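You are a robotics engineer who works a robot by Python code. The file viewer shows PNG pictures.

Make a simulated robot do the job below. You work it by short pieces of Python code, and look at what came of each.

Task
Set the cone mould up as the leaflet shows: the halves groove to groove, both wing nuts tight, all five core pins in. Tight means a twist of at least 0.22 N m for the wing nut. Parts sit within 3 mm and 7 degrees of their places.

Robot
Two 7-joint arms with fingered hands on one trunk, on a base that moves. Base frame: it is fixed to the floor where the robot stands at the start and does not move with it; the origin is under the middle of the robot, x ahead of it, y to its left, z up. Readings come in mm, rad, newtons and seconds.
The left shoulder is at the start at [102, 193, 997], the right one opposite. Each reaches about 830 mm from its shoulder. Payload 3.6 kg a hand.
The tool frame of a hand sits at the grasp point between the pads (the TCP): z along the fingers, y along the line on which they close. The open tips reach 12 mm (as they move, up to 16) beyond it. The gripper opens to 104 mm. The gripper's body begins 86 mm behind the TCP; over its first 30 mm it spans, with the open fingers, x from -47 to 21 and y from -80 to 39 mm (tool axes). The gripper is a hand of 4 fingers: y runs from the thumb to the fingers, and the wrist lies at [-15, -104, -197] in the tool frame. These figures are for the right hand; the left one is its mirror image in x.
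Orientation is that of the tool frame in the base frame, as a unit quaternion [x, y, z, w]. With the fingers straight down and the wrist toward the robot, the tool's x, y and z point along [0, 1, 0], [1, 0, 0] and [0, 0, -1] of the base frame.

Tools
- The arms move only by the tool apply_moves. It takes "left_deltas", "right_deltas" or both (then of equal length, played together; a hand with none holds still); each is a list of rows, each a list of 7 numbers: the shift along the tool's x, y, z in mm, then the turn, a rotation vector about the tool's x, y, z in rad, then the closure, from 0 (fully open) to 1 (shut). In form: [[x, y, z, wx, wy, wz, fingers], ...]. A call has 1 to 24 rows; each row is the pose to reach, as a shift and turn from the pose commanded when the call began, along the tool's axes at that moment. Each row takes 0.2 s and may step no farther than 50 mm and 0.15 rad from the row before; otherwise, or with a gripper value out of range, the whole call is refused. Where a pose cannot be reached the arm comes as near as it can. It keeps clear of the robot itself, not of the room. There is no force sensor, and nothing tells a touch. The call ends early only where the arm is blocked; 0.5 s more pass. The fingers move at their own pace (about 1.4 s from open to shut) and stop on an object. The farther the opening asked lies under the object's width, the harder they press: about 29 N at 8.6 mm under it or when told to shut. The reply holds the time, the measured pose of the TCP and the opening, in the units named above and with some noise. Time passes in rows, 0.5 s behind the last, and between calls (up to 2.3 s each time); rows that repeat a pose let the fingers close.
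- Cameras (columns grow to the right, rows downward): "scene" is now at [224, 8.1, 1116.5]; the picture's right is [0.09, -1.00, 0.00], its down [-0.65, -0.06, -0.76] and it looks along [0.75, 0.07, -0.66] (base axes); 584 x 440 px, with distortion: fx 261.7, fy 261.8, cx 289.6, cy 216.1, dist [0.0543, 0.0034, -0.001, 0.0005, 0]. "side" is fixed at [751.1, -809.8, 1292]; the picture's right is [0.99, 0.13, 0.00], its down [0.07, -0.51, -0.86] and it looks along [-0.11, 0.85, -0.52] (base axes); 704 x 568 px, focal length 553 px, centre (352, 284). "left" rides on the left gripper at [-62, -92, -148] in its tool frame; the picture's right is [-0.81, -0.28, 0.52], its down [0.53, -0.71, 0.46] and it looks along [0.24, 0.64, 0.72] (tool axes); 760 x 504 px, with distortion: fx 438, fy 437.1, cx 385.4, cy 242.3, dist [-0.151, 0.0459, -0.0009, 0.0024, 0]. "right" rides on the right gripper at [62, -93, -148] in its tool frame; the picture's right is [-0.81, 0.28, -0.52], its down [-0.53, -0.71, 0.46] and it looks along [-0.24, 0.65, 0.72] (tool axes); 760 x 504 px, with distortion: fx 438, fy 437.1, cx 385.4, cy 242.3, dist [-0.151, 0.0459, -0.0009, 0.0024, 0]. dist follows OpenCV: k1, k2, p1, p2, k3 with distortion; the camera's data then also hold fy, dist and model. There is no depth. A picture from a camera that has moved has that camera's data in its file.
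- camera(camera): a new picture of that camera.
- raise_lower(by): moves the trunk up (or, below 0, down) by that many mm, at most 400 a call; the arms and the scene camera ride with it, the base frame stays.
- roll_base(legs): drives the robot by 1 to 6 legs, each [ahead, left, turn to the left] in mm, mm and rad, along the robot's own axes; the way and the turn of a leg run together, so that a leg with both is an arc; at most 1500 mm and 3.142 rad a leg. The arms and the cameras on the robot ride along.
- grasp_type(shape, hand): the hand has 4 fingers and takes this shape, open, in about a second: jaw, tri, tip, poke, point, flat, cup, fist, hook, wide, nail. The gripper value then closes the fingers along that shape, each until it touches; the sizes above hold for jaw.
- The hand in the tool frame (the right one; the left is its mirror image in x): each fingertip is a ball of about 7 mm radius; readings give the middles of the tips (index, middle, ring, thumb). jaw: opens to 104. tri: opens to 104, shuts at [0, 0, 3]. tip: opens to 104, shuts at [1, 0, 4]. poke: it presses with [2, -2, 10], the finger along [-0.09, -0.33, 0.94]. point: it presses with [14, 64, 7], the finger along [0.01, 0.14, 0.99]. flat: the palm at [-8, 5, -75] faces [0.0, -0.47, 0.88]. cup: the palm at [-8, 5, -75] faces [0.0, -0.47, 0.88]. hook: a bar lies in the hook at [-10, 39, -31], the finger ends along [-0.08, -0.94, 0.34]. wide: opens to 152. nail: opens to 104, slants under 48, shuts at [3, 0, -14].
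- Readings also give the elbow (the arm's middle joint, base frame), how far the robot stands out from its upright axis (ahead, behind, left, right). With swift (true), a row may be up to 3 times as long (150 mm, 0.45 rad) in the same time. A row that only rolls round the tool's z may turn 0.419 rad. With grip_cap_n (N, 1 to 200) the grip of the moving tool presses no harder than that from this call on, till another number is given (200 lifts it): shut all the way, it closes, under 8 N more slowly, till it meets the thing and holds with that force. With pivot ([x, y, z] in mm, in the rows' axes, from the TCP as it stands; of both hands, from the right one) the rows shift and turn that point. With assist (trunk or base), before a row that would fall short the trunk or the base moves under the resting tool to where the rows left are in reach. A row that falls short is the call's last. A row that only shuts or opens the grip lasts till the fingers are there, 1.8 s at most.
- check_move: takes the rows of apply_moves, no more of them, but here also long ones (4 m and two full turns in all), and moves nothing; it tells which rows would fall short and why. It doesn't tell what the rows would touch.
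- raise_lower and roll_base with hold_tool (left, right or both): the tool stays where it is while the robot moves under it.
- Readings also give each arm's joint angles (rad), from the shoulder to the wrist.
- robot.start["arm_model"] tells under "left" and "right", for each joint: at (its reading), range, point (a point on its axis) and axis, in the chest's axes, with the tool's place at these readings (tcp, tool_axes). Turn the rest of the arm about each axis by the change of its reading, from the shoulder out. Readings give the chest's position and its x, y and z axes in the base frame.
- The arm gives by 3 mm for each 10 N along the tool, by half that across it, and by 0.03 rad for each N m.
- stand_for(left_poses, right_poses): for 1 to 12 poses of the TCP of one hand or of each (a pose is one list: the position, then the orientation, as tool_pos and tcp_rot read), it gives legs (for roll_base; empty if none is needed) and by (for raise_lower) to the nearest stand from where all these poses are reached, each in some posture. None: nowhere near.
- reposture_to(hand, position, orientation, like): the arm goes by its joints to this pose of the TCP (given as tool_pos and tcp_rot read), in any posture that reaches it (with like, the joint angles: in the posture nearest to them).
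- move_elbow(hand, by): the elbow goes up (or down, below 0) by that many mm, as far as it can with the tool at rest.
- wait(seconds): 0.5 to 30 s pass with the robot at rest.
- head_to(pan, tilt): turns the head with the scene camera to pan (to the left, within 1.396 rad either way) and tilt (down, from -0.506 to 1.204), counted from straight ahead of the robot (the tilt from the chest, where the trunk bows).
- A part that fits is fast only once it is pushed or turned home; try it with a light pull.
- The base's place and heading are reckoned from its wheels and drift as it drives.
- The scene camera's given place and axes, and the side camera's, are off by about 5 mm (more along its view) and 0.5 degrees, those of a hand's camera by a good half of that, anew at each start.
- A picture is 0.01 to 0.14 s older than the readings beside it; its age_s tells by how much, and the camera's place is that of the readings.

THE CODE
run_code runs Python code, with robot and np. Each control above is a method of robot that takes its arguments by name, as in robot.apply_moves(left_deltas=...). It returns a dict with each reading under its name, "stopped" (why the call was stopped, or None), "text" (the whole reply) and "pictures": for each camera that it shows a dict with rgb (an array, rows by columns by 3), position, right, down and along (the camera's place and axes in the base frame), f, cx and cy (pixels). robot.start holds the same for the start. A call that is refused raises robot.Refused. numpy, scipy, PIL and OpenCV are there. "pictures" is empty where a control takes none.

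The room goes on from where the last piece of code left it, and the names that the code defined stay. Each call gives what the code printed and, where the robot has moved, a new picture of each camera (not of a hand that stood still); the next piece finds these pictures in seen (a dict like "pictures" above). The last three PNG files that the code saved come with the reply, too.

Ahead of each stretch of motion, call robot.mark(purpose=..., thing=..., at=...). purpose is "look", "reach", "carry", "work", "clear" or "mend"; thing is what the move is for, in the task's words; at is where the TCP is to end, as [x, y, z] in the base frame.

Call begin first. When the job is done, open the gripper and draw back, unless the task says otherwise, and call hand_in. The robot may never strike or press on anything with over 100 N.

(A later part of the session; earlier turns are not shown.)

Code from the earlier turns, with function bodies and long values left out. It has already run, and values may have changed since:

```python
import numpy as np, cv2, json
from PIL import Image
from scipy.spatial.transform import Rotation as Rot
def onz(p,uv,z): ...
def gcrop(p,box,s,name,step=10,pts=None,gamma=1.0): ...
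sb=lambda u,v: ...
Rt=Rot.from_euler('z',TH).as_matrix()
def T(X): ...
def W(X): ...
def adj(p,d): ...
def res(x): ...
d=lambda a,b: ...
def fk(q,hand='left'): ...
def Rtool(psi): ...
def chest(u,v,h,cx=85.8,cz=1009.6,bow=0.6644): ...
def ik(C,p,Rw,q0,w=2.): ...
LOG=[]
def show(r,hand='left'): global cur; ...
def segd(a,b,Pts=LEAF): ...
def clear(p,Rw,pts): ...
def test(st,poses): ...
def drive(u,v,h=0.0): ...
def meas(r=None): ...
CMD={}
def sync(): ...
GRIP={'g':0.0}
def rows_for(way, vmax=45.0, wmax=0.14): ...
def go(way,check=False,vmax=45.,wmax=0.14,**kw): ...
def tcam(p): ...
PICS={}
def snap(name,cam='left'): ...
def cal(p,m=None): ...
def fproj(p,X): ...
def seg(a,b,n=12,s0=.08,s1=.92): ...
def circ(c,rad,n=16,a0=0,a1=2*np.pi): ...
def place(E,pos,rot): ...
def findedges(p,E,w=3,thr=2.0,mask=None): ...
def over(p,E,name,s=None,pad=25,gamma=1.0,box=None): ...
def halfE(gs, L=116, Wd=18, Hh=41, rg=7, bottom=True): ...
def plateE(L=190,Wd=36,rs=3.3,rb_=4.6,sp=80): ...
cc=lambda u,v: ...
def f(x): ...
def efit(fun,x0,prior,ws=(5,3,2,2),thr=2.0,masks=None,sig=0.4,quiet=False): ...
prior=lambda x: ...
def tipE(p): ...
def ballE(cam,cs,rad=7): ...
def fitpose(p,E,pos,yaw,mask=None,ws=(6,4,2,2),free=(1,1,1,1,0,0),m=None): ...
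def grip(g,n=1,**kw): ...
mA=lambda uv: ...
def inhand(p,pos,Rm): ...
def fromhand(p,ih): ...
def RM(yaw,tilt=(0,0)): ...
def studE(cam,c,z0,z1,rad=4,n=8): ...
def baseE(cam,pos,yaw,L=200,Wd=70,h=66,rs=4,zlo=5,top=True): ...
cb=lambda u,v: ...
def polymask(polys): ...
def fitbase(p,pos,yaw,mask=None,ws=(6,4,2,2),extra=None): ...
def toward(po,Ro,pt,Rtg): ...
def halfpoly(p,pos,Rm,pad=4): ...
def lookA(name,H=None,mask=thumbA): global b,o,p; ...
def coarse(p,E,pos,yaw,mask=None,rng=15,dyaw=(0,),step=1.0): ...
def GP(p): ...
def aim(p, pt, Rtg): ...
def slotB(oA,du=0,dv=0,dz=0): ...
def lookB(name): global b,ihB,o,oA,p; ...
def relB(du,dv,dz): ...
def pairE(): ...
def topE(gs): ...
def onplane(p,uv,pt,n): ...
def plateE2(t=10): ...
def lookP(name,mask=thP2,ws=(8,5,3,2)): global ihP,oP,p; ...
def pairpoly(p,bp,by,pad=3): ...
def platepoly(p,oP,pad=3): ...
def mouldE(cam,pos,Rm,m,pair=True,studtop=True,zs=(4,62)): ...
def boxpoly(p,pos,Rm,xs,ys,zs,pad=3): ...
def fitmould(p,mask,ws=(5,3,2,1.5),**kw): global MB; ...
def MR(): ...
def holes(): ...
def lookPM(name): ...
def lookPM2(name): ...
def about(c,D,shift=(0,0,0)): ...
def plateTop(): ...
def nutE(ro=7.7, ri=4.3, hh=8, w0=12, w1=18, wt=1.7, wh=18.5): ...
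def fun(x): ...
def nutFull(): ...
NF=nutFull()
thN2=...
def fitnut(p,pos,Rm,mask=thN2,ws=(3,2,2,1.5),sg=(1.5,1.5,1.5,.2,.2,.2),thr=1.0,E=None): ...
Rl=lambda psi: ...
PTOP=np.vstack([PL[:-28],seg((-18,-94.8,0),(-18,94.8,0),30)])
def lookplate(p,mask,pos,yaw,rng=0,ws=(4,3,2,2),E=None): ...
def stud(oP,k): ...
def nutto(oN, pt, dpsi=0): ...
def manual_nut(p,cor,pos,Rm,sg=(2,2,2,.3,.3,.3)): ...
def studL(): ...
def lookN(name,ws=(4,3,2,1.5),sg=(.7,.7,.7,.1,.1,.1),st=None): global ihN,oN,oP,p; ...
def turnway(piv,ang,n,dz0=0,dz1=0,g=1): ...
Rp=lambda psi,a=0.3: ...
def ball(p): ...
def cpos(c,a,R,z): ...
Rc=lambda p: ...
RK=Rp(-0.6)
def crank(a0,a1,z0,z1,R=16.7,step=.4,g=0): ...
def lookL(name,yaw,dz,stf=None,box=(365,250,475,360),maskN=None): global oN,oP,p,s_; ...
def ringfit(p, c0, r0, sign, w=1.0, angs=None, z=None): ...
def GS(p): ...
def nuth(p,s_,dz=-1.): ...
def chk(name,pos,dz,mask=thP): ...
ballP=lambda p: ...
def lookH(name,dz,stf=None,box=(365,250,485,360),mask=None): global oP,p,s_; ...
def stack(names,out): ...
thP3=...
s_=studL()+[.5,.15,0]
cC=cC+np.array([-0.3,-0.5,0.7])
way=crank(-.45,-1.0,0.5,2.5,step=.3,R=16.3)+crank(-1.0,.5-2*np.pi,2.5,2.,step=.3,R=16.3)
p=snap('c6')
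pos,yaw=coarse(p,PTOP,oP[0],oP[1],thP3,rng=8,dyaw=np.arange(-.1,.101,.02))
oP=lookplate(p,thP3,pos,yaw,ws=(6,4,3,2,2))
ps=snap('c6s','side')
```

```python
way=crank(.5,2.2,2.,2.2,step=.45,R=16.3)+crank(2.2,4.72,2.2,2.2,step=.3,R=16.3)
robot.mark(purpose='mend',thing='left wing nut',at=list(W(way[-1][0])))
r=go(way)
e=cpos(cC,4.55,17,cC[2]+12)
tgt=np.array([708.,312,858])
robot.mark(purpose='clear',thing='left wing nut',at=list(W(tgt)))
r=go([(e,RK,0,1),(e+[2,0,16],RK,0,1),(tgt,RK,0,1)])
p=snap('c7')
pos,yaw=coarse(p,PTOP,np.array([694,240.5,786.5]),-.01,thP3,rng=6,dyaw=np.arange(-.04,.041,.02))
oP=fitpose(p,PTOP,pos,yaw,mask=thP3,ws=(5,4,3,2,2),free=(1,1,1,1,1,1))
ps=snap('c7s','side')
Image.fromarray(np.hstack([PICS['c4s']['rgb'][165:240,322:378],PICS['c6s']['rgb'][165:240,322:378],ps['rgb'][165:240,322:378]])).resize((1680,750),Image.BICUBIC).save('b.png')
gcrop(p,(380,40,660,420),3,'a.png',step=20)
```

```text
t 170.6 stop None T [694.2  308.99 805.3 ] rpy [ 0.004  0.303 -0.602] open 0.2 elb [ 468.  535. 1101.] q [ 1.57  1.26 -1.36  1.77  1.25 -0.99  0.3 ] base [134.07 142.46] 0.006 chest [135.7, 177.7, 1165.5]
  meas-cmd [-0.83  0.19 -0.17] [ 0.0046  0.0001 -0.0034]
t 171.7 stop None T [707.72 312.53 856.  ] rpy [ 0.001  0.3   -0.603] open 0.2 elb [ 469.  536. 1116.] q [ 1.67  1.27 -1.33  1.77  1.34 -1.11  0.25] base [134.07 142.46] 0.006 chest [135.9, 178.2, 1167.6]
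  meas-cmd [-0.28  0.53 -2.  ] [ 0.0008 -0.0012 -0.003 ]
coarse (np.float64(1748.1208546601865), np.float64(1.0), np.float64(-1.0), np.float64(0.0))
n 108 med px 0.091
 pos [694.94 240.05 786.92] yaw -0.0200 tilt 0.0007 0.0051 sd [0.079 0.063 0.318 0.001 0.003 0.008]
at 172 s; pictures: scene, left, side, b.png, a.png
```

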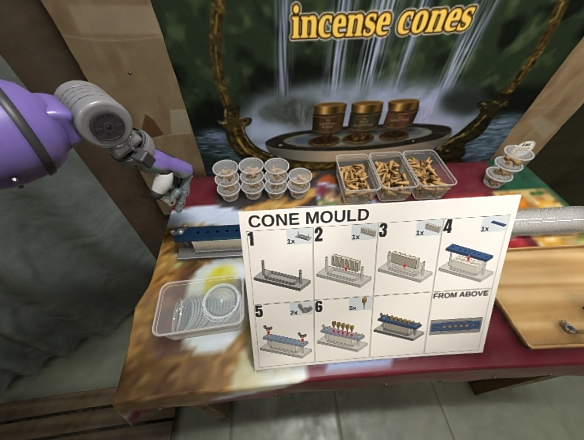

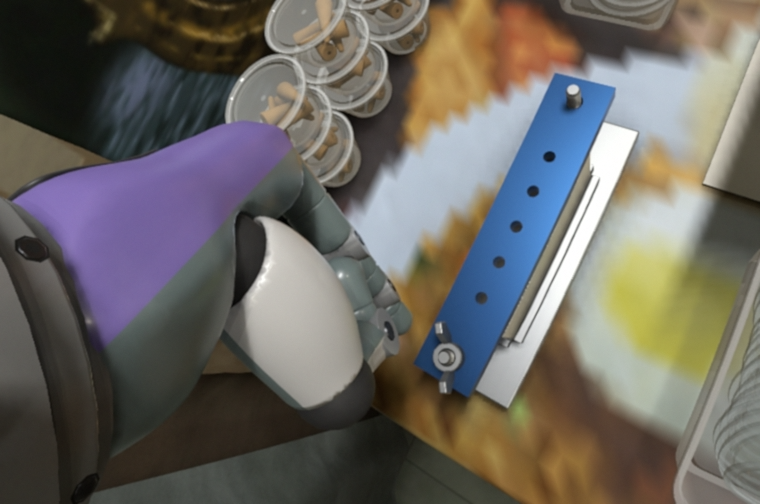

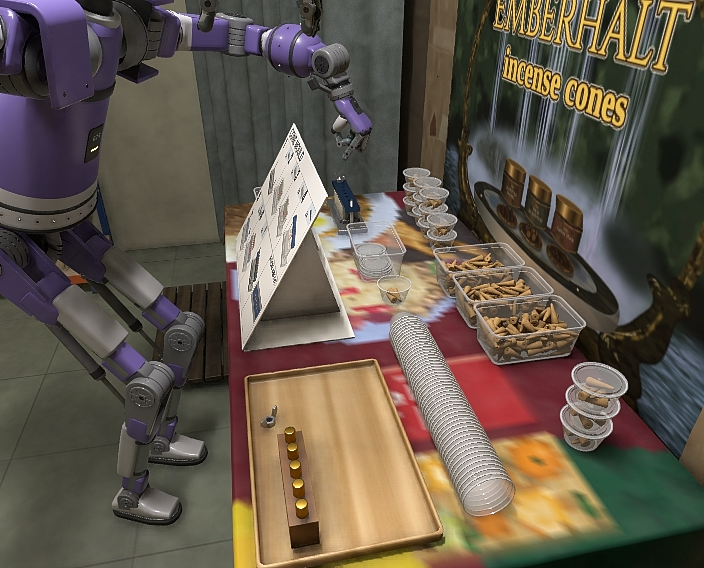

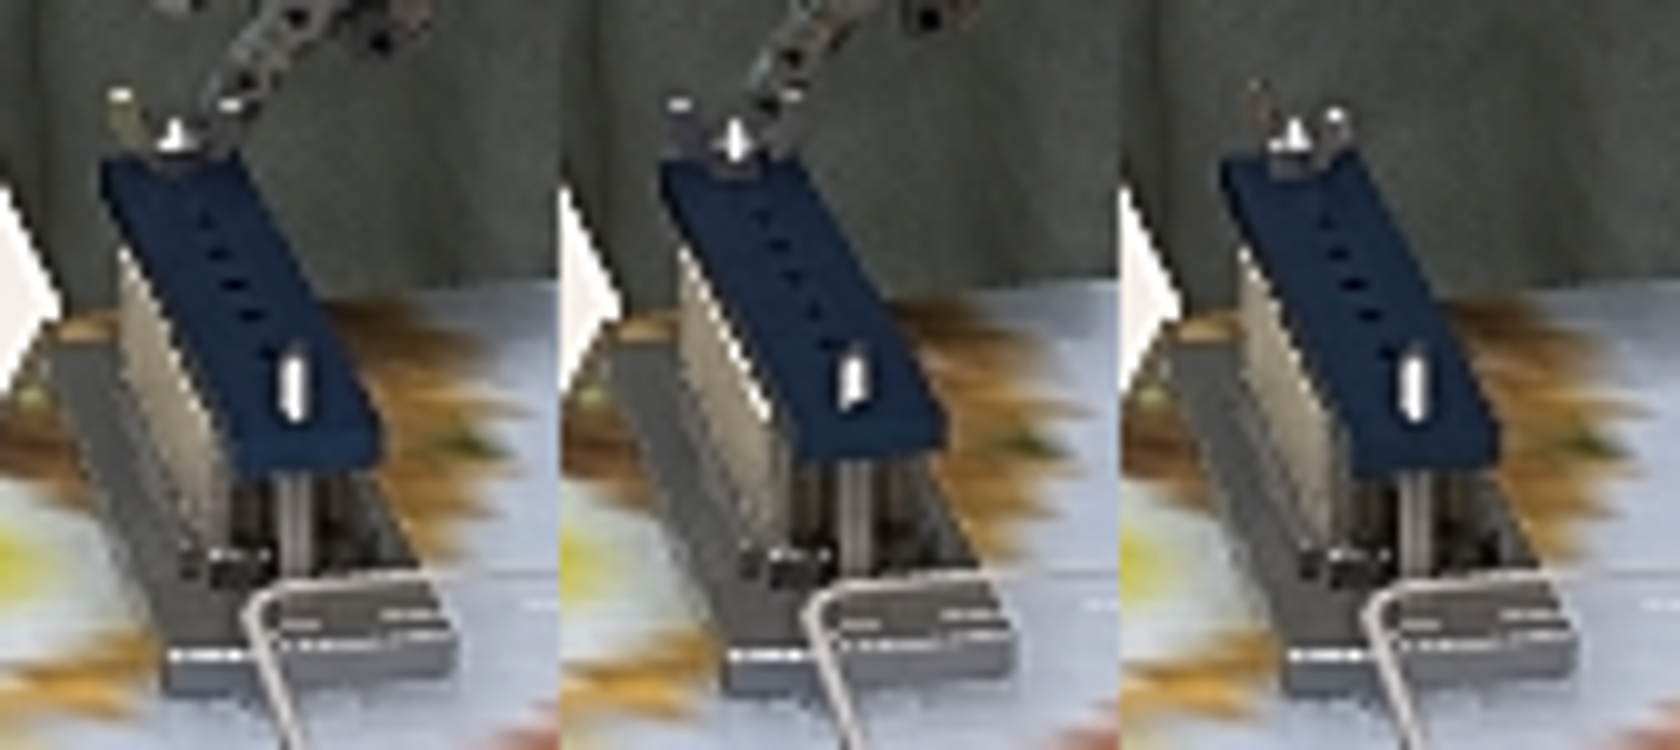

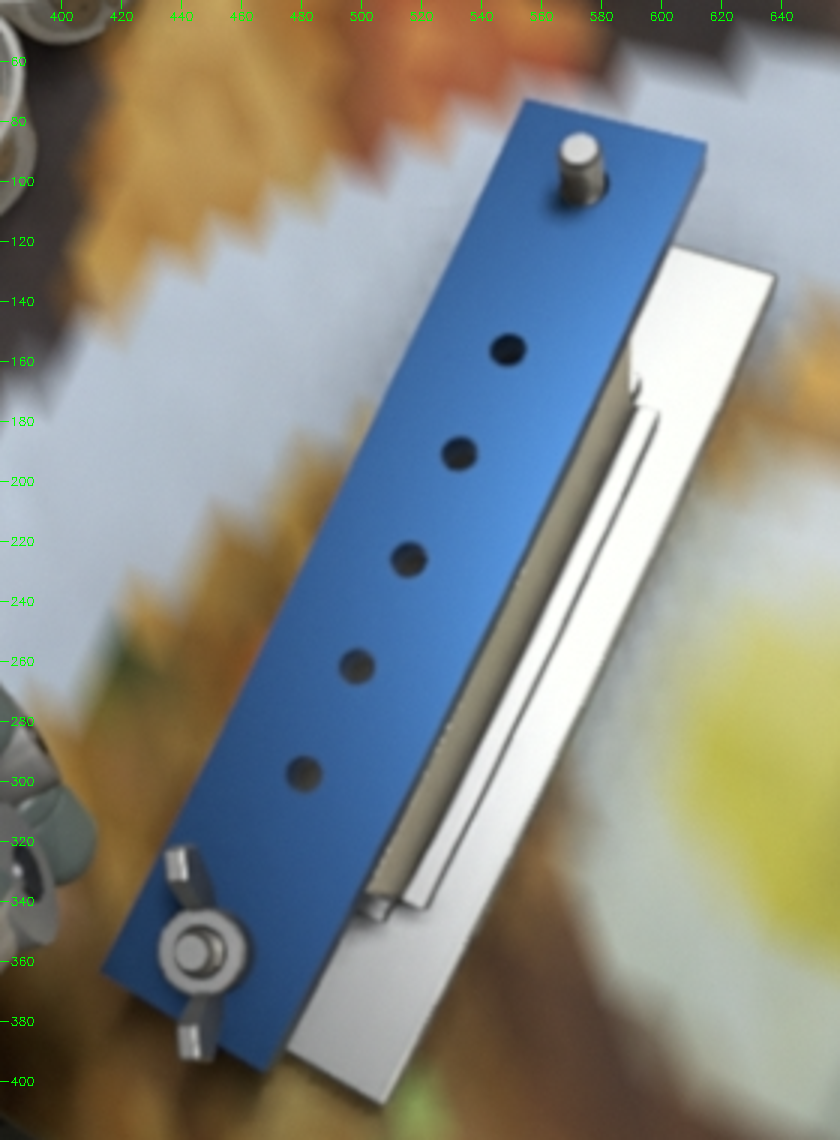

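```python
oP=lookplate(p,thP3,oP[0],oP[1],ws=(3,2,2))
sL=nuth(p,studL()+[-.5,0,0],-4.7);print('left stud in plate',RM(oP[1]).T@(sL-oP[0]))
o=fitnut(p,sL+[0,0,-12.7],RM(.55),mask=None,ws=(5,4,3,2,1.5),sg=(.3,.3,1.,.01,.01,.3))
a=ringfit(p,oP[0]+RM(oP[1])@[.8,-79.7,14.1],3.,-1,w=1.2);print(a,'right stud in plate',RM(oP[1]).T@(a[0]-oP[0]))
for L in LOG:
    if 95<L['time']<147:
        Rm=Rt.T@Rot.from_quat(L['left_tcp_rot']).as_matrix();b=L['robot x, y, heading']
        print(L['time'],T(L['left_tool_pos']).round(1),Rot.from_matrix(Rm@Rtool(0).T).as_euler('xyz').round(2).tolist(),L['left_opening'],L.get('left_shape'),T([b[0],b[1],0])[:2].round(),L['left_fingertips'][0],L['left_fingertips'][3])
```

```text
n 108 med px 0.082
 pos [694.96 240.04 786.83] yaw -0.0202 tilt -0.0000 0.0000 sd [0.052 0.058 0.188 0.001 0.    0.   ]
stud [696.61 320.44 800.93] r 2.89 res 0.085 | nut bottom above plate: inner (np.float64(1.54), array([ 0., -0.]), np.float64(4.9), np.float64(0.075), 48) outer (np.float64(1.15), array([ 0.03, -0.04]), np.float64(7.56), np.float64(0.066), 45) slope 0.3
left stud in plate [ 0.02 80.42 14.1 ]
n 90 med px 0.271
 nut [696.47 320.36 788.37] zxy [ 0.541 -0.002 -0.005] sd [0.14 0.1  0.53 0.01 0.01 0.  ] in grasp [ 1.93  2.56 71.63]
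(array([693.57, 160.59, 800.93]), np.float64(3.0699186144659767), np.float64(0.03287802255686545), 48) right stud in plate [  0.22 -79.46  14.1 ]
95.7 [696.1 243.9 818.1] [-0.04, -0.02, -0.06] 24.9 jaw [119. 148.] [-6.3, 21.1, 3.9] [0.1, -23.9, 2.4]
96.4 [693.8 245.  814.3] [-0.04, -0.02, -0.06] 24.9 jaw [119. 148.] [-6.3, 21.1, 3.9] [0.1, -23.9, 2.4]
97.5 [693.3 245.2 807.1] [-0.04, -0.02, -0.06] 24.9 jaw [119. 148.] [-6.3, 21.1, 3.9] [0.1, -23.9, 2.4]
98.8 [694.6 243.1 796.3] [-0.04, -0.03, -0.06] 26.5 jaw [119. 148.] [-6.6, 20.5, 4.0] [-0.1, -25.0, 3.2]
99.7 [692.5 245.6 797.1] [-0.03, -0.02, -0.06] 25.9 jaw [119. 148.] [-5.5, 20.3, 3.0] [-0.1, -25.0, 3.2]
100.8 [694.8 244.9 793.4] [-0.03, -0.02, -0.06] 25.6 jaw [119. 148.] [-5.5, 20.3, 3.0] [-0.1, -25.0, 3.2]
101.9 [694.2 243.3 790.2] [-0.07, -0.03, -0.05] 25.6 jaw [119. 148.] [-5.5, 20.3, 3.0] [-0.1, -25.0, 3.2]
102.5 [695.8 245.  786.8] [-0.08, -0.03, -0.05] 25.6 jaw [119. 148.] [-5.5, 20.3, 3.0] [-0.1, -25.0, 3.2]
103.9 [695.6 243.  785.7] [-0.08, -0.03, -0.05] 51.5 jaw [119. 148.] [-5.9, 32.8, 3.8] [-0.6, -34.6, 2.7]
105.0 [703.6 257.8 880.3] [-0.0, 0.01, -0.05] 51.8 jaw [119. 148.] [-5.9, 32.8, 3.8] [-0.4, -34.2, 4.0]
106.4 [ 679.2  215.8 1044.6] [-0.0, -0.0, -0.2] 101.2 jaw [119. 148.] [-6.2, 57.6, 3.6] [0.2, -59.1, 1.9]
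112.2 [ 549.8 -375.5 1044.4] [-0.0, -0.0, -0.19] 96.7 jaw [ -13. -444.] [-6.2, 57.6, 3.6] [0.0, -59.3, 2.4]
113.5 [ 549.1 -375.4 1042.8] [-0.0, -0.0, -0.19] 97.1 nail [ -13. -444.] [-1.3, 56.9, 2.9] [0.0, -59.3, 2.4]
116.3 [ 486.1 -393.5  811.2] [-0.0, 0.0, -0.28] 34.2 nail [ -13. -444.] [-2.2, 22.0, -14.5] [-3.0, -21.5, -16.1]
117.6 [ 487.5 -381.1  725.8] [0.0, 0.0, -0.29] 25.9 nail [ -13. -444.] [-3.0, 20.1, -13.0] [-2.4, -20.8, -15.0]
118.7 [ 489.2 -383.9  718.7] [0.0, -0.04, -0.29] 25.9 nail [ -13. -444.] [-3.0, 20.1, -13.0] [-2.4, -20.8, -15.0]
120.3 [ 487.7 -383.9  717.5] [0.0, -0.04, -0.29] 11.4 nail [ -13. -444.] [-3.3, 11.8, -13.6] [-3.1, -15.3, -15.3]
121.3 [ 486.5 -384.   739.9] [0.0, -0.04, -0.29] 10.6 nail [ -13. -444.] [-3.0, 12.1, -12.6] [-2.2, -13.8, -14.6]
123.5 [ 567.8 -366.1 1033.8] [-0.0, -0.04, 0.08] 10.4 nail [ -13. -444.] [-4.3, 11.7, -12.9] [-2.2, -13.8, -14.6]
129.4 [ 716.9  217.6 1034.8] [-0.0, -0.04, 0.07] 10.5 nail [134. 142.] [-4.3, 11.7, -12.9] [-2.9, -14.1, -16.1]
131.3 [695.6 321.1 829.6] [0.09, -0.04, 0.24] 10.4 nail [134. 142.] [-4.3, 11.7, -12.9] [-1.9, -14.1, -16.0]
132.5 [689.3 321.4 799.3] [0.07, 0.15, 0.24] 10.4 nail [134. 142.] [-4.3, 11.7, -12.9] [-1.9, -14.1, -16.0]
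133.7 [691.8 322.1 793.1] [0.06, 0.15, 0.24] 10.4 nail [134. 142.] [-4.3, 11.7, -12.9] [-1.9, -14.1, -16.0]
134.7 [692.2 321.7 788.5] [0.06, 0.15, 0.24] 10.4 nail [134. 142.] [-4.3, 11.7, -12.9] [-1.9, -14.1, -16.0]
135.5 [691.6 320.8 788.3] [0.06, 0.15, 0.24] 11.0 nail [134. 142.] [-3.5, 11.4, -13.2] [-1.9, -14.1, -16.0]
138.1 [698.  318.9 788.1] [0.06, 0.15, -1.26] 10.9 nail [134. 142.] [-3.5, 11.4, -13.2] [-2.3, -15.2, -15.9]
140.6 [694.1 313.6 788.3] [0.07, 0.15, -2.76] 10.9 nail [134. 142.] [-2.4, 11.0, -14.2] [-2.9, -15.7, -15.4]
140.9 [694.1 313.6 788.4] [0.07, 0.15, -2.76] 10.8 nail [134. 142.] [-2.4, 11.0, -14.2] [-2.9, -15.7, -15.4]
142.3 [693.5 312.8 787.9] [0.07, 0.15, -2.76] 27.0 nail [134. 142.] [-1.4, 21.1, -14.0] [-1.7, -20.2, -15.2]
146.2 [696.7 318.5 851.1] [-0.01, 0.3, -0.6] 52.4 nail [134. 142.] [-0.5, 33.5, -11.6] [0.4, -34.3, -11.8]
at 172 s; pictures: none, as the robot has not moved
```

```python
SL=np.array([0.02,80.42,14.1]);SR=np.array([.22,-79.46,14.1]);studR=lambda:oP[0]+RM(oP[1])@SR
oPm=oP;yawL=0.541
robot.mark(purpose='reach',thing='second wing nut',at=list(W((452,-436,730))))
r=go([((704,268,960),Rp(-.6,.15),0),((670,210,1045),Rtool(-.62),0)])
r=drive(-10,-440)
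r=robot.grasp_type(shape='nail',hand='left');show(r);GRIP['g']=0;sync()
ps=snap('o0s','side');ph=snap('o0h','scene');p=snap('o0')
gcrop(ps,(235,380,345,560),6,'a.png',step=20)
gcrop(ph,(200,180,420,400),5,'b.png',step=20,pts=fproj(ph,np.array([[448.8,-440,733.]])))
```

```text
t 173.5 stop None T [ 670.87  207.62 1045.6 ] rpy [ 0.004  0.002 -0.618] open 0.2 elb [ 479.  528. 1155.] q [ 1.95  1.24 -1.12  2.14  1.35 -1.34  0.61] base [134.07 142.46] 0.006 chest [136.1, 178.3, 1167.6]
  meas-cmd [ 0.87 -2.38  0.6 ] [ 0.0044 -0.0007  0.0018]
t 179.5 stop None T [ 528.76 -372.15 1046.1 ] rpy [ 0.006  0.005 -0.601] open 0.2 elb [ 332.  -51. 1156.] q [ 1.95  1.25 -1.12  2.14  1.35 -1.34  0.61] base [  -7.08 -450.03] 0.021 chest [197.8, -421.7, 1167.6]
t 180.4 stop None T [ 528.83 -371.96 1046.1 ] rpy [ 0.006  0.005 -0.601] open 97.1 elb [ 331.  -51. 1155.] q [ 1.95  1.25 -1.12  2.14  1.35 -1.34  0.61] base [  -7.11 -450.13] 0.021 chest [197.8, -421.6, 1167.6]
at 183 s; pictures: scene, right, left, side, a.png, b.png
```

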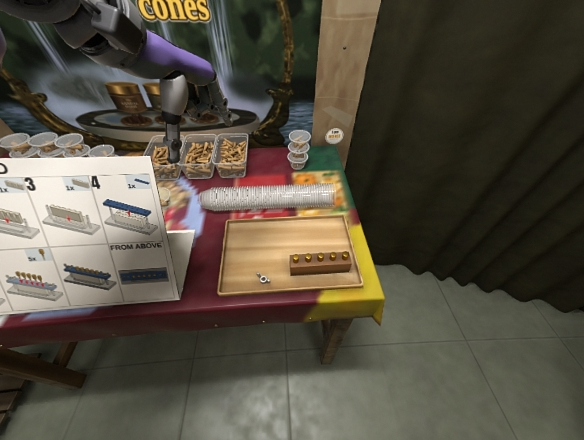

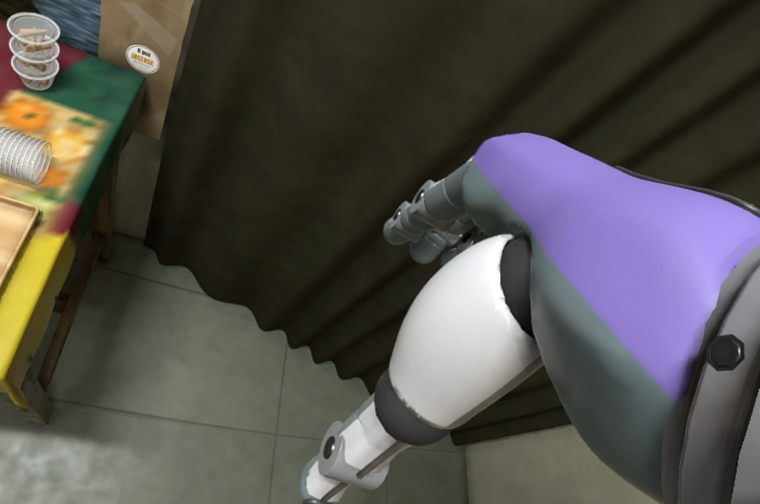

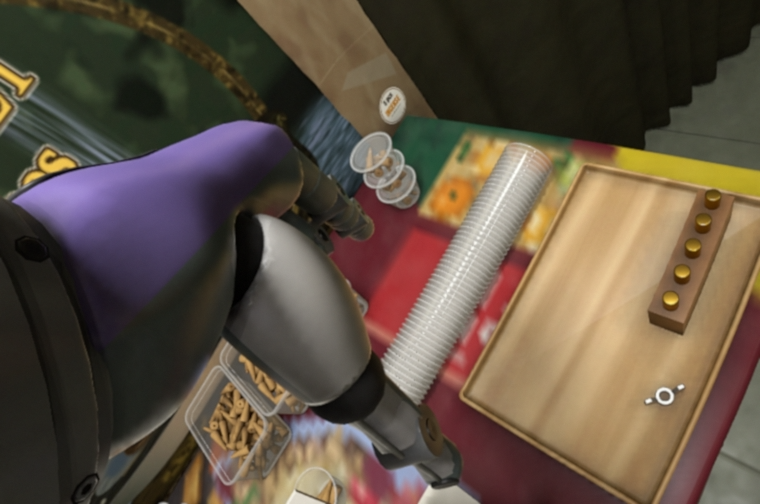

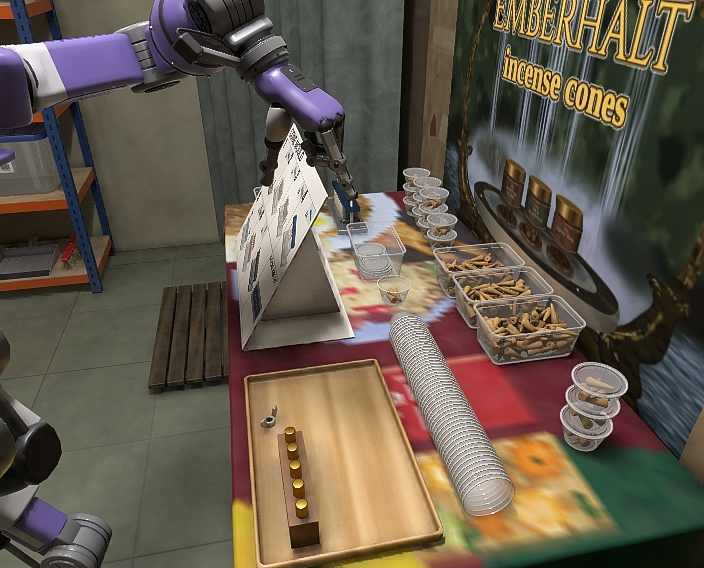

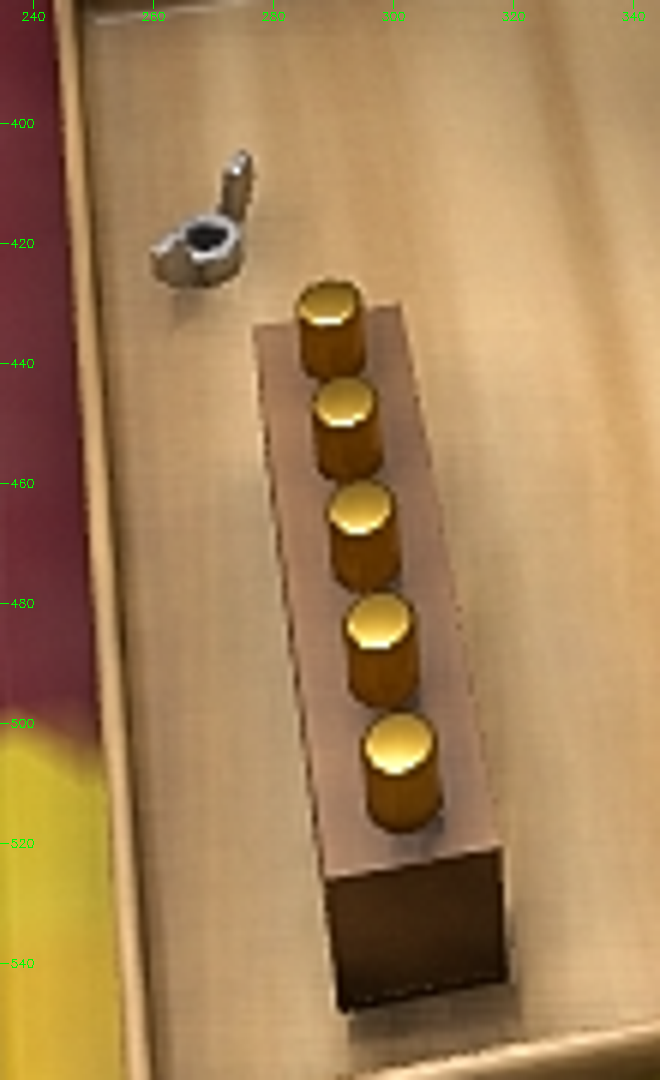

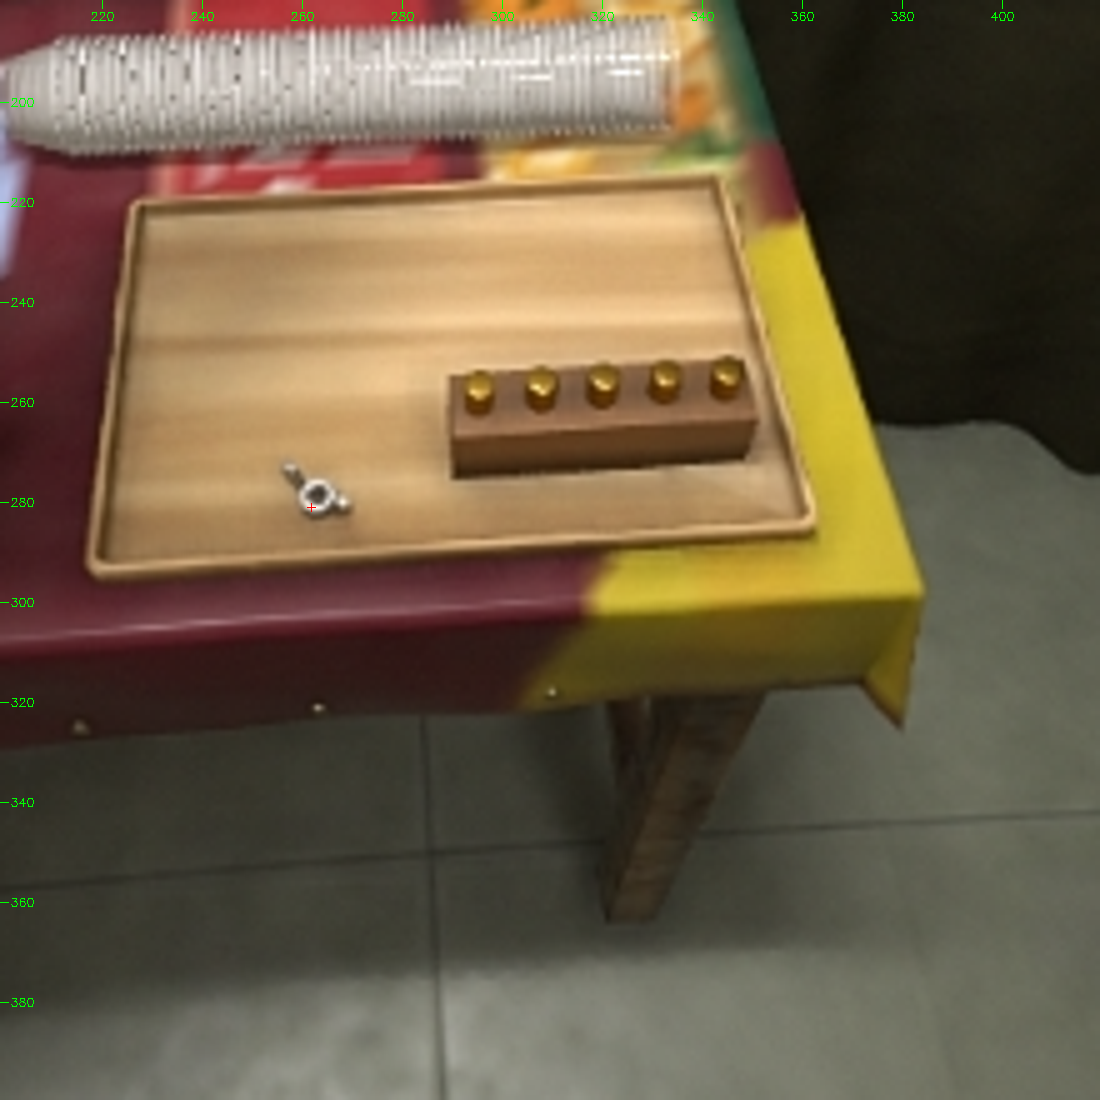

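```python
c=onz(p,(665,396),733.5);print(c)
o=fitnut(p,c-[0,0,8],RM(-.675),mask=None,ws=(3,2,1.5),sg=(2,2,.3,.01,.01,.3))
over(p,o[2],'a.png',box=(620,360,760,450),s=8)
print('rim',onz(p,(735,385),737),onz(p,(705,445),737))
print('pins',[onz(p,x,781.5).round(1) for x in [(670,299),(682,272),(693,246),(703,221),(713,197)]])
psiN=Rot.from_matrix(o[1]).as_euler('zxy')[0]
RN=Rtool(psiN)@Rot.from_rotvec([-.04,0,0]).as_matrix()
offG=CMD['p']-GP(p);print(offG)
mid=np.array([-2.6,-.5,-14])
tgt=o[0]+[0,0,9]-RN@mid+offG;print(tgt)
go([(tgt+[10,10,150],RN,.5),(tgt+[0,0,70],RN,.72)],check=True)
```

```text
[ 449.5  -440.01  733.5 ]
n 68 med px 0.167
 nut [ 450.31 -440.14  725.43] zxy [-0.673 -0.    -0.003] sd [0.08 0.1  0.3  0.01 0.01 0.01] in grasp [-101.87  -25.7   321.56]
rim [ 403.86 -473.31  737.  ] [ 406.67 -415.67  737.  ]
pins [array([ 472.8, -512.6,  781.5]), array([ 472.5, -540.1,  781.5]), array([ 472.4, -567.4,  781.5]), array([ 472.5, -594.4,  781.5]), array([ 472.1, -621.3,  781.5])]
[-0.49  1.37 -1.41]
[ 452.27 -437.4   719.06]
7 every row is in reach
left fingertips at the last pose, as now bent (base frame): [[625.0, -283.0, 789.0], [568.0, -253.0, 836.0], [570.0, -237.0, 845.0], [514.0, -244.0, 785.0]]
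at 185 s; pictures: scene, side, a.png
```

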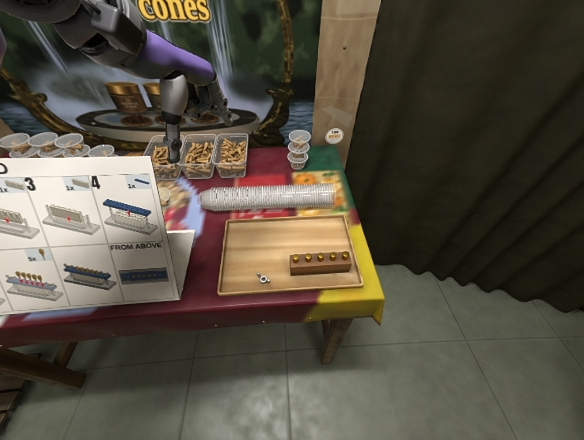

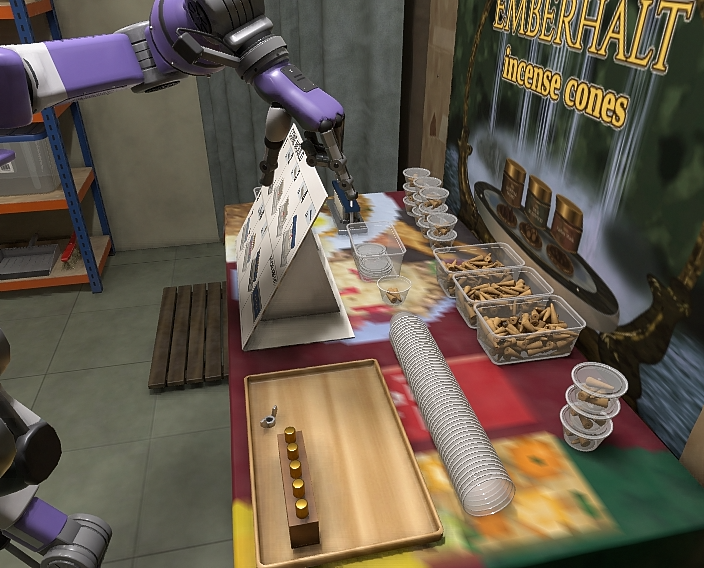

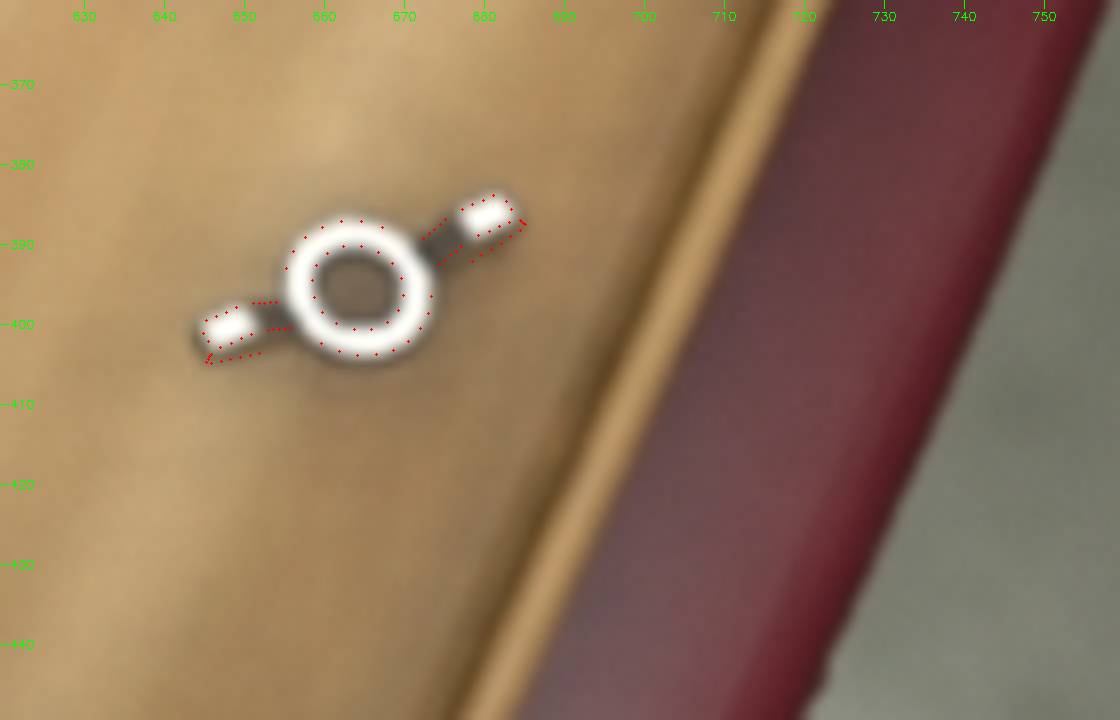

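```python
oN=o;print('rim',onz(p,(693,402),735),onz(p,(712,360),735))
tgt=tgt+RN[:,1]*1.5
robot.mark(purpose='reach',thing='second wing nut',at=list(W(tgt)))
r=go([(tgt+[14,14,160],RN,.55),(tgt+[0,0,70],RN,.78),(tgt+[0,0,30],RN,.78,2)])
p=snap('o1')
pos,yaw=coarse(p,NF,oN[0],psiN,thN2,rng=6,dyaw=(-.04,0,.04))
oN=fitnut(p,pos,RM(yaw),mask=thN2,ws=(3,2,1.5),sg=(2,2,.7,.01,.01,.3))
tp=np.array(p['tips']);tips=[GP(p)+p['R']@tp[i] for i in (0,3)];print(p['tips'],'mid-nut',np.mean(tips,0)-oN[0])
over(p,np.vstack([oN[2],ballE(p,tips)]),'a.png',box=(330,240,500,400),s=6,gamma=.8)
```

```text
rim [ 427.42 -445.25  735.  ] [ 426.8  -486.97  735.  ]
t 189.2 stop None T [ 454.87 -439.66  747.5 ] rpy [-0.001 -0.036 -0.669] open 25.2 elb [ 327.  -86. 1030.] q [ 1.28  1.03 -1.45  2.13  0.3  -0.9   1.09] base [  -7.11 -450.13] 0.021 chest [195.7, -423.5, 1168.8]
  meas-cmd [ 1.43 -1.33 -1.62] [0.0016 0.0038 0.0046]
coarse (np.float64(337.92114959556557), np.float64(0.0), np.float64(0.0), 0)
n 40 med px 0.29
 nut [ 450.22 -440.48  725.95] zxy [-0.67   0.005 -0.002] sd [0.42 0.12 0.62 0.01 0.01 0.01] in grasp [-0.77 -5.85 22.71]
[[-1.7, 18.7, -14.2], [8.5, -4.2, -48.4], [25.6, -7.6, -56.0], [-1.5, -21.4, -15.6]] mid-nut [ 1.97 -2.57 37.74]
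at 189 s; pictures: scene, left, side, a.png
```

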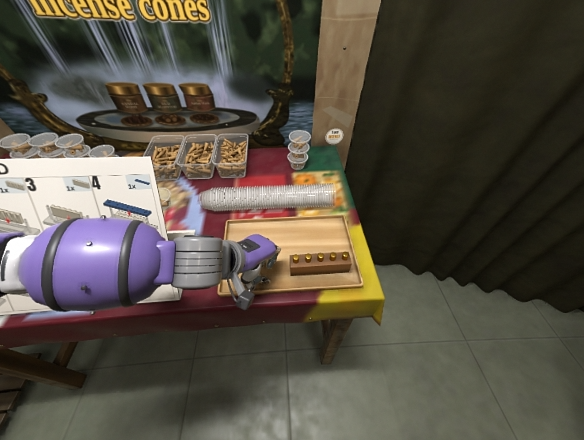

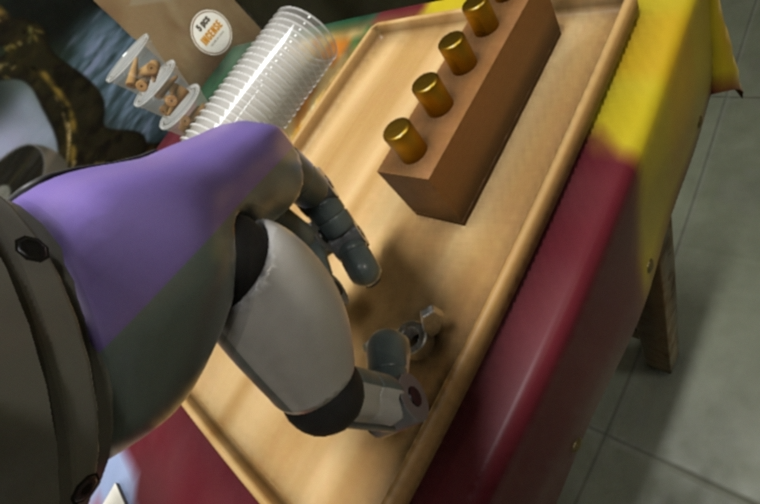

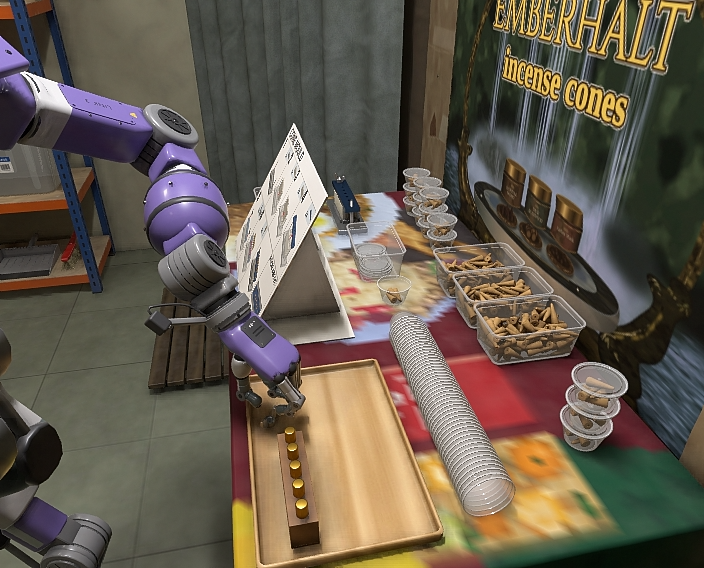

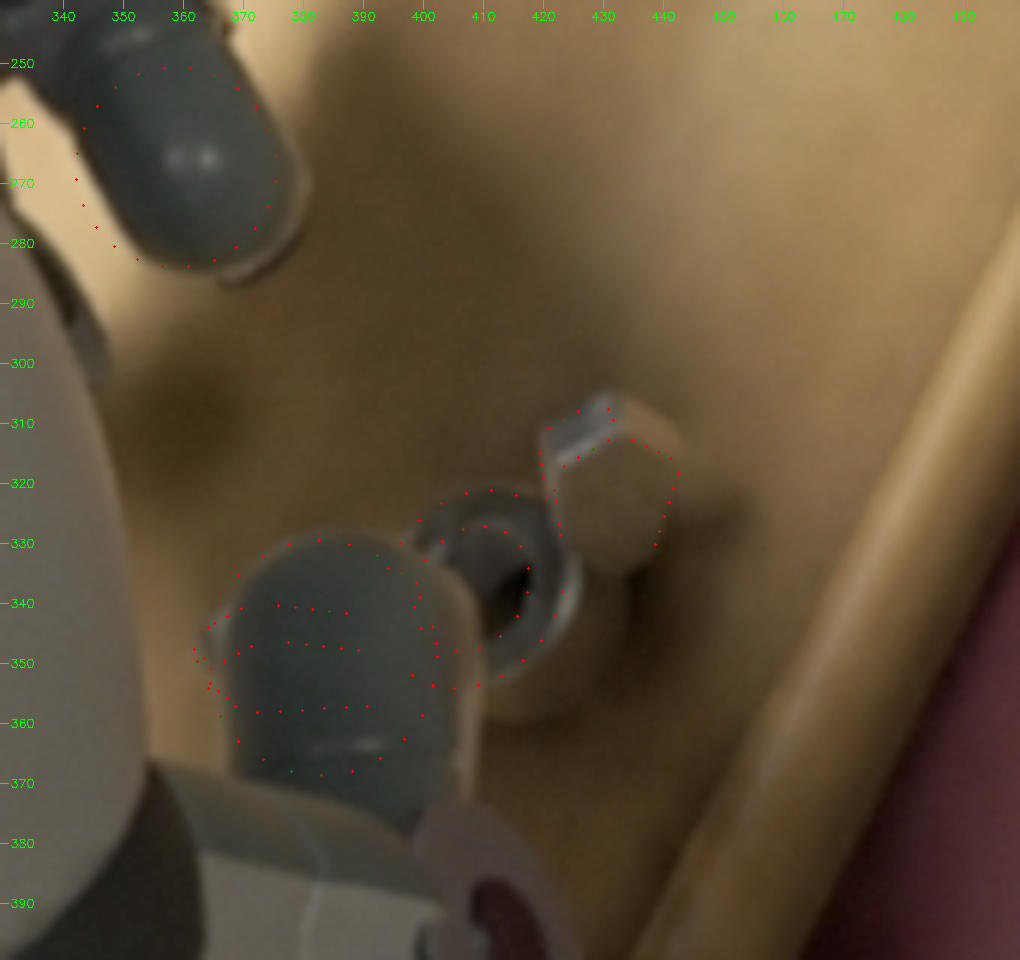

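```python
ps=snap('o1s','side');gcrop(ps,(222,350,322,440),11,'a.png',gamma=.8)
gcrop(PICS['sn2'],(245,345,345,435),11,'b.png',gamma=.8)
gcrop(p,(340,300,520,470),6,'c.png',gamma=.7)
```

```text
at 189 s; pictures: a.png, b.png, c.png
```

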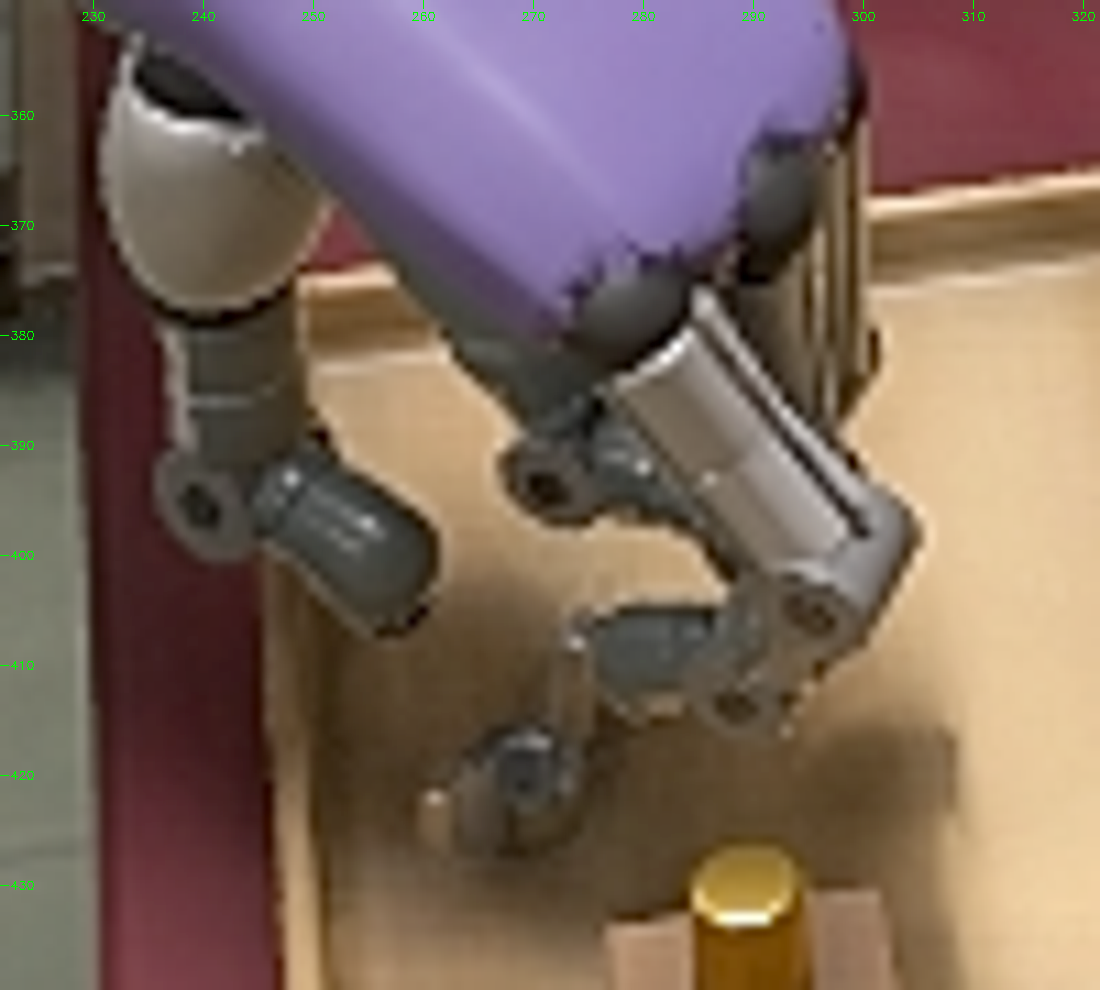

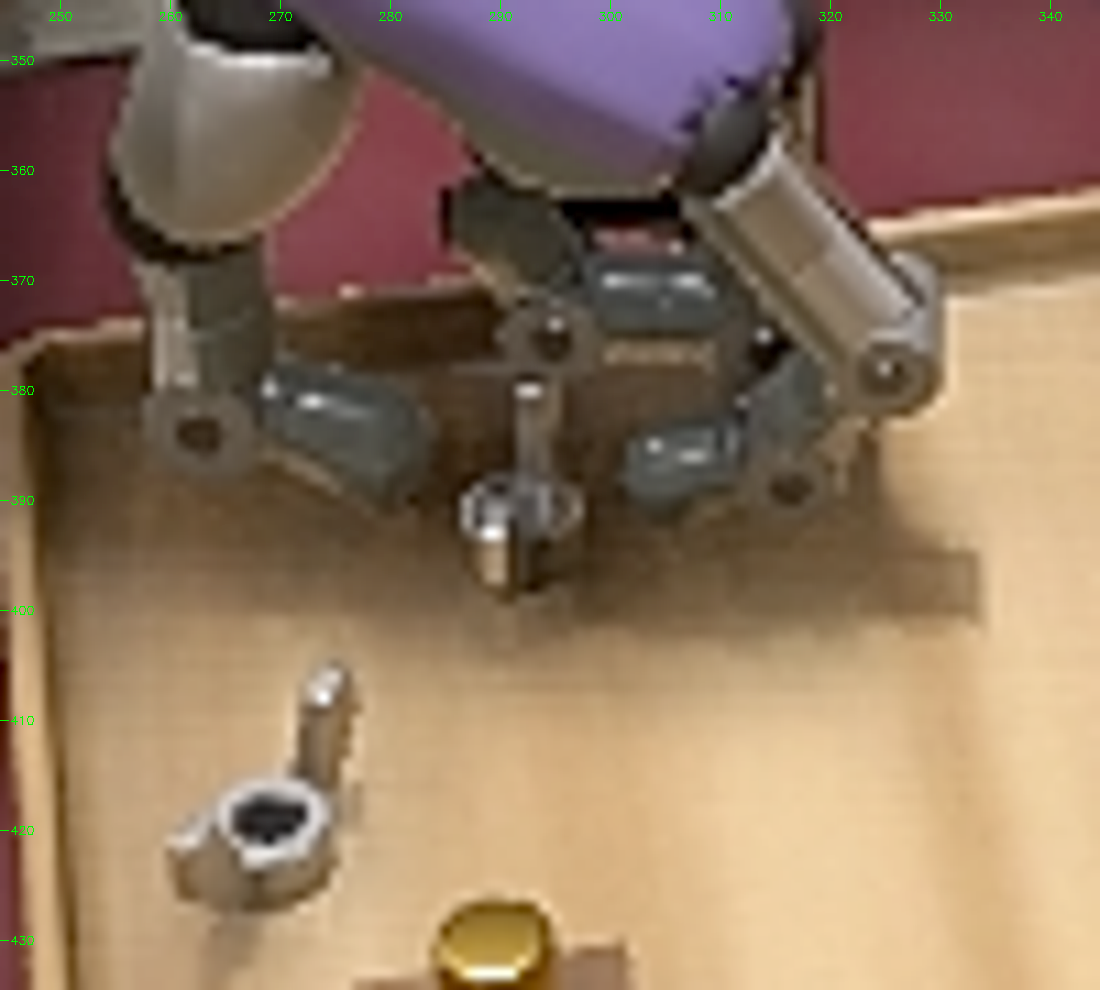

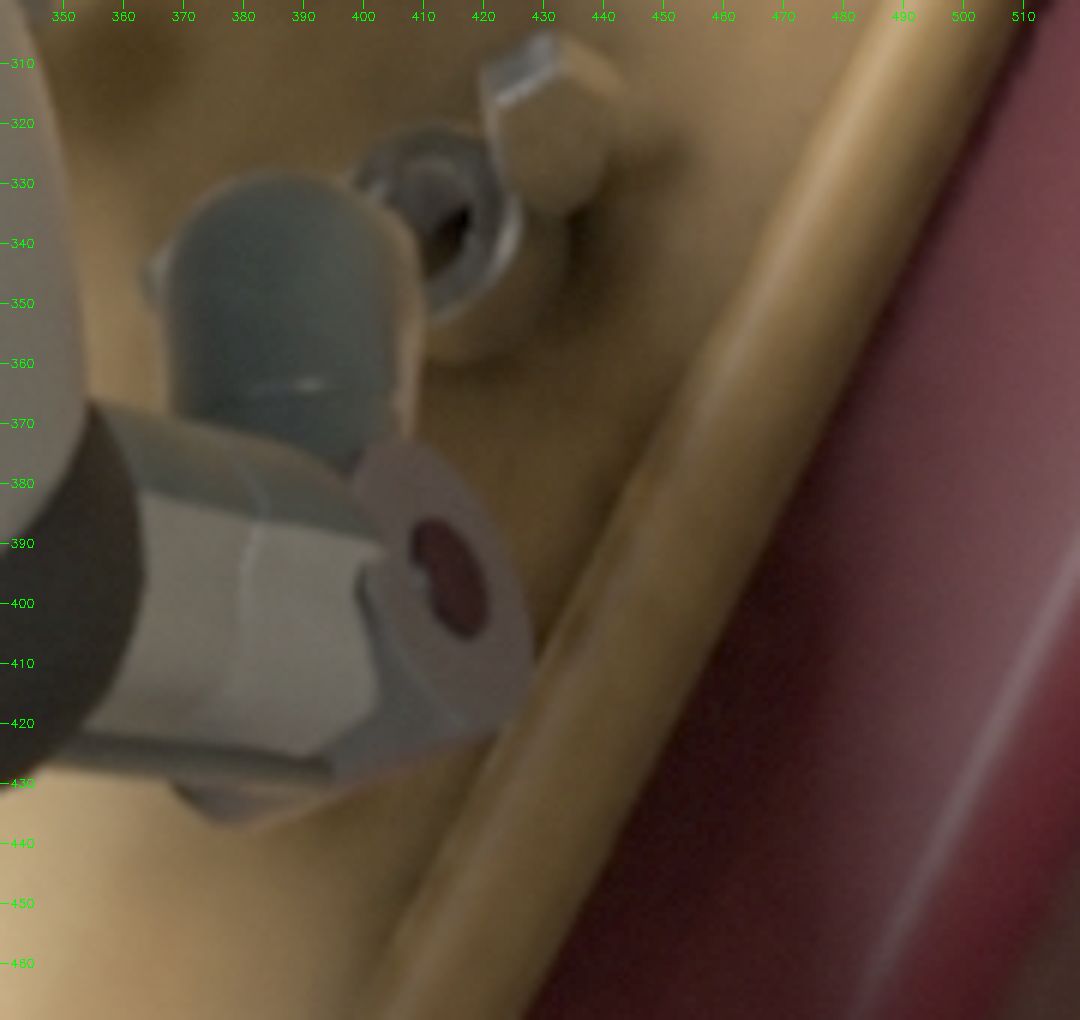

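```python
RN=Rtool(-1.4)@Rot.from_rotvec([-.04,0,0]).as_matrix()
mid=np.array([-2.6,-.8,-14.6])
def midP(p): return GP(p)+p['R']@mid
pos,Rn=toward(midP(p),p['R'],oN[0]+[0,0,9],RN);print(pos)
way=[]
for s in (1/6,2/6,3/6,4/6,5/6,1):
    Ri=Rtool(-.67+(-1.4+.67)*s)@Rot.from_rotvec([-.04,0,0]).as_matrix()
    way.append((*toward(midP(p),p['R'],oN[0]+[0,0,9+29-14*s*s],Ri),.78,1))
robot.mark(purpose='reach',thing='second wing nut',at=list(W(pos)))
r=go(way+[(way[-1][0]-[0,0,5],way[-1][1],.78,1)])
p=snap('o2')
oN=fitnut(p,oN[0],oN[1],mask=thN2,ws=(5,4,3,2,1.5),sg=(2,2,.7,.01,.01,.05))
tp=np.array(p['tips']);tips=[GP(p)+p['R']@tp[i] for i in (0,3)];print(p['tips'],'mid-nut',midP(p)-oN[0])
over(p,np.vstack([oN[2],ballE(p,tips)]),'a.png',box=(330,240,480,390),s=6,gamma=.7)
ps=snap('o2s','side');gcrop(ps,(222,360,322,450),11,'b.png',gamma=.8)
```

```text
[ 455.22 -437.13  720.65]
t 191.1 stop None T [ 455.53 -435.97  732.2 ] rpy [-0.    -0.05  -1.405] open 23.3 elb [ 368. -101. 1091.] q [ 1.78  1.02 -2.    1.86  1.36 -0.3  -0.24] base [  -7.11 -450.13] 0.021 chest [196.3, -422.9, 1167.7]
  meas-cmd [0.31 1.16 1.55] [-0.0057  0.0005 -0.0006]
n 51 med px 0.353
 nut [ 448.18 -440.61  726.37] zxy [-0.675  0.011  0.013] sd [0.23 0.37 0.51 0.01 0.01 0.01] in grasp [-6.02 -2.23  6.49]
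[[-2.3, 18.6, -14.0], [9.1, -4.0, -47.0], [25.6, -7.6, -56.0], [-1.7, -20.3, -15.0]] mid-nut [ 3.44  0.19 21.13]
at 191 s; pictures: scene, left, side, a.png, b.png
```

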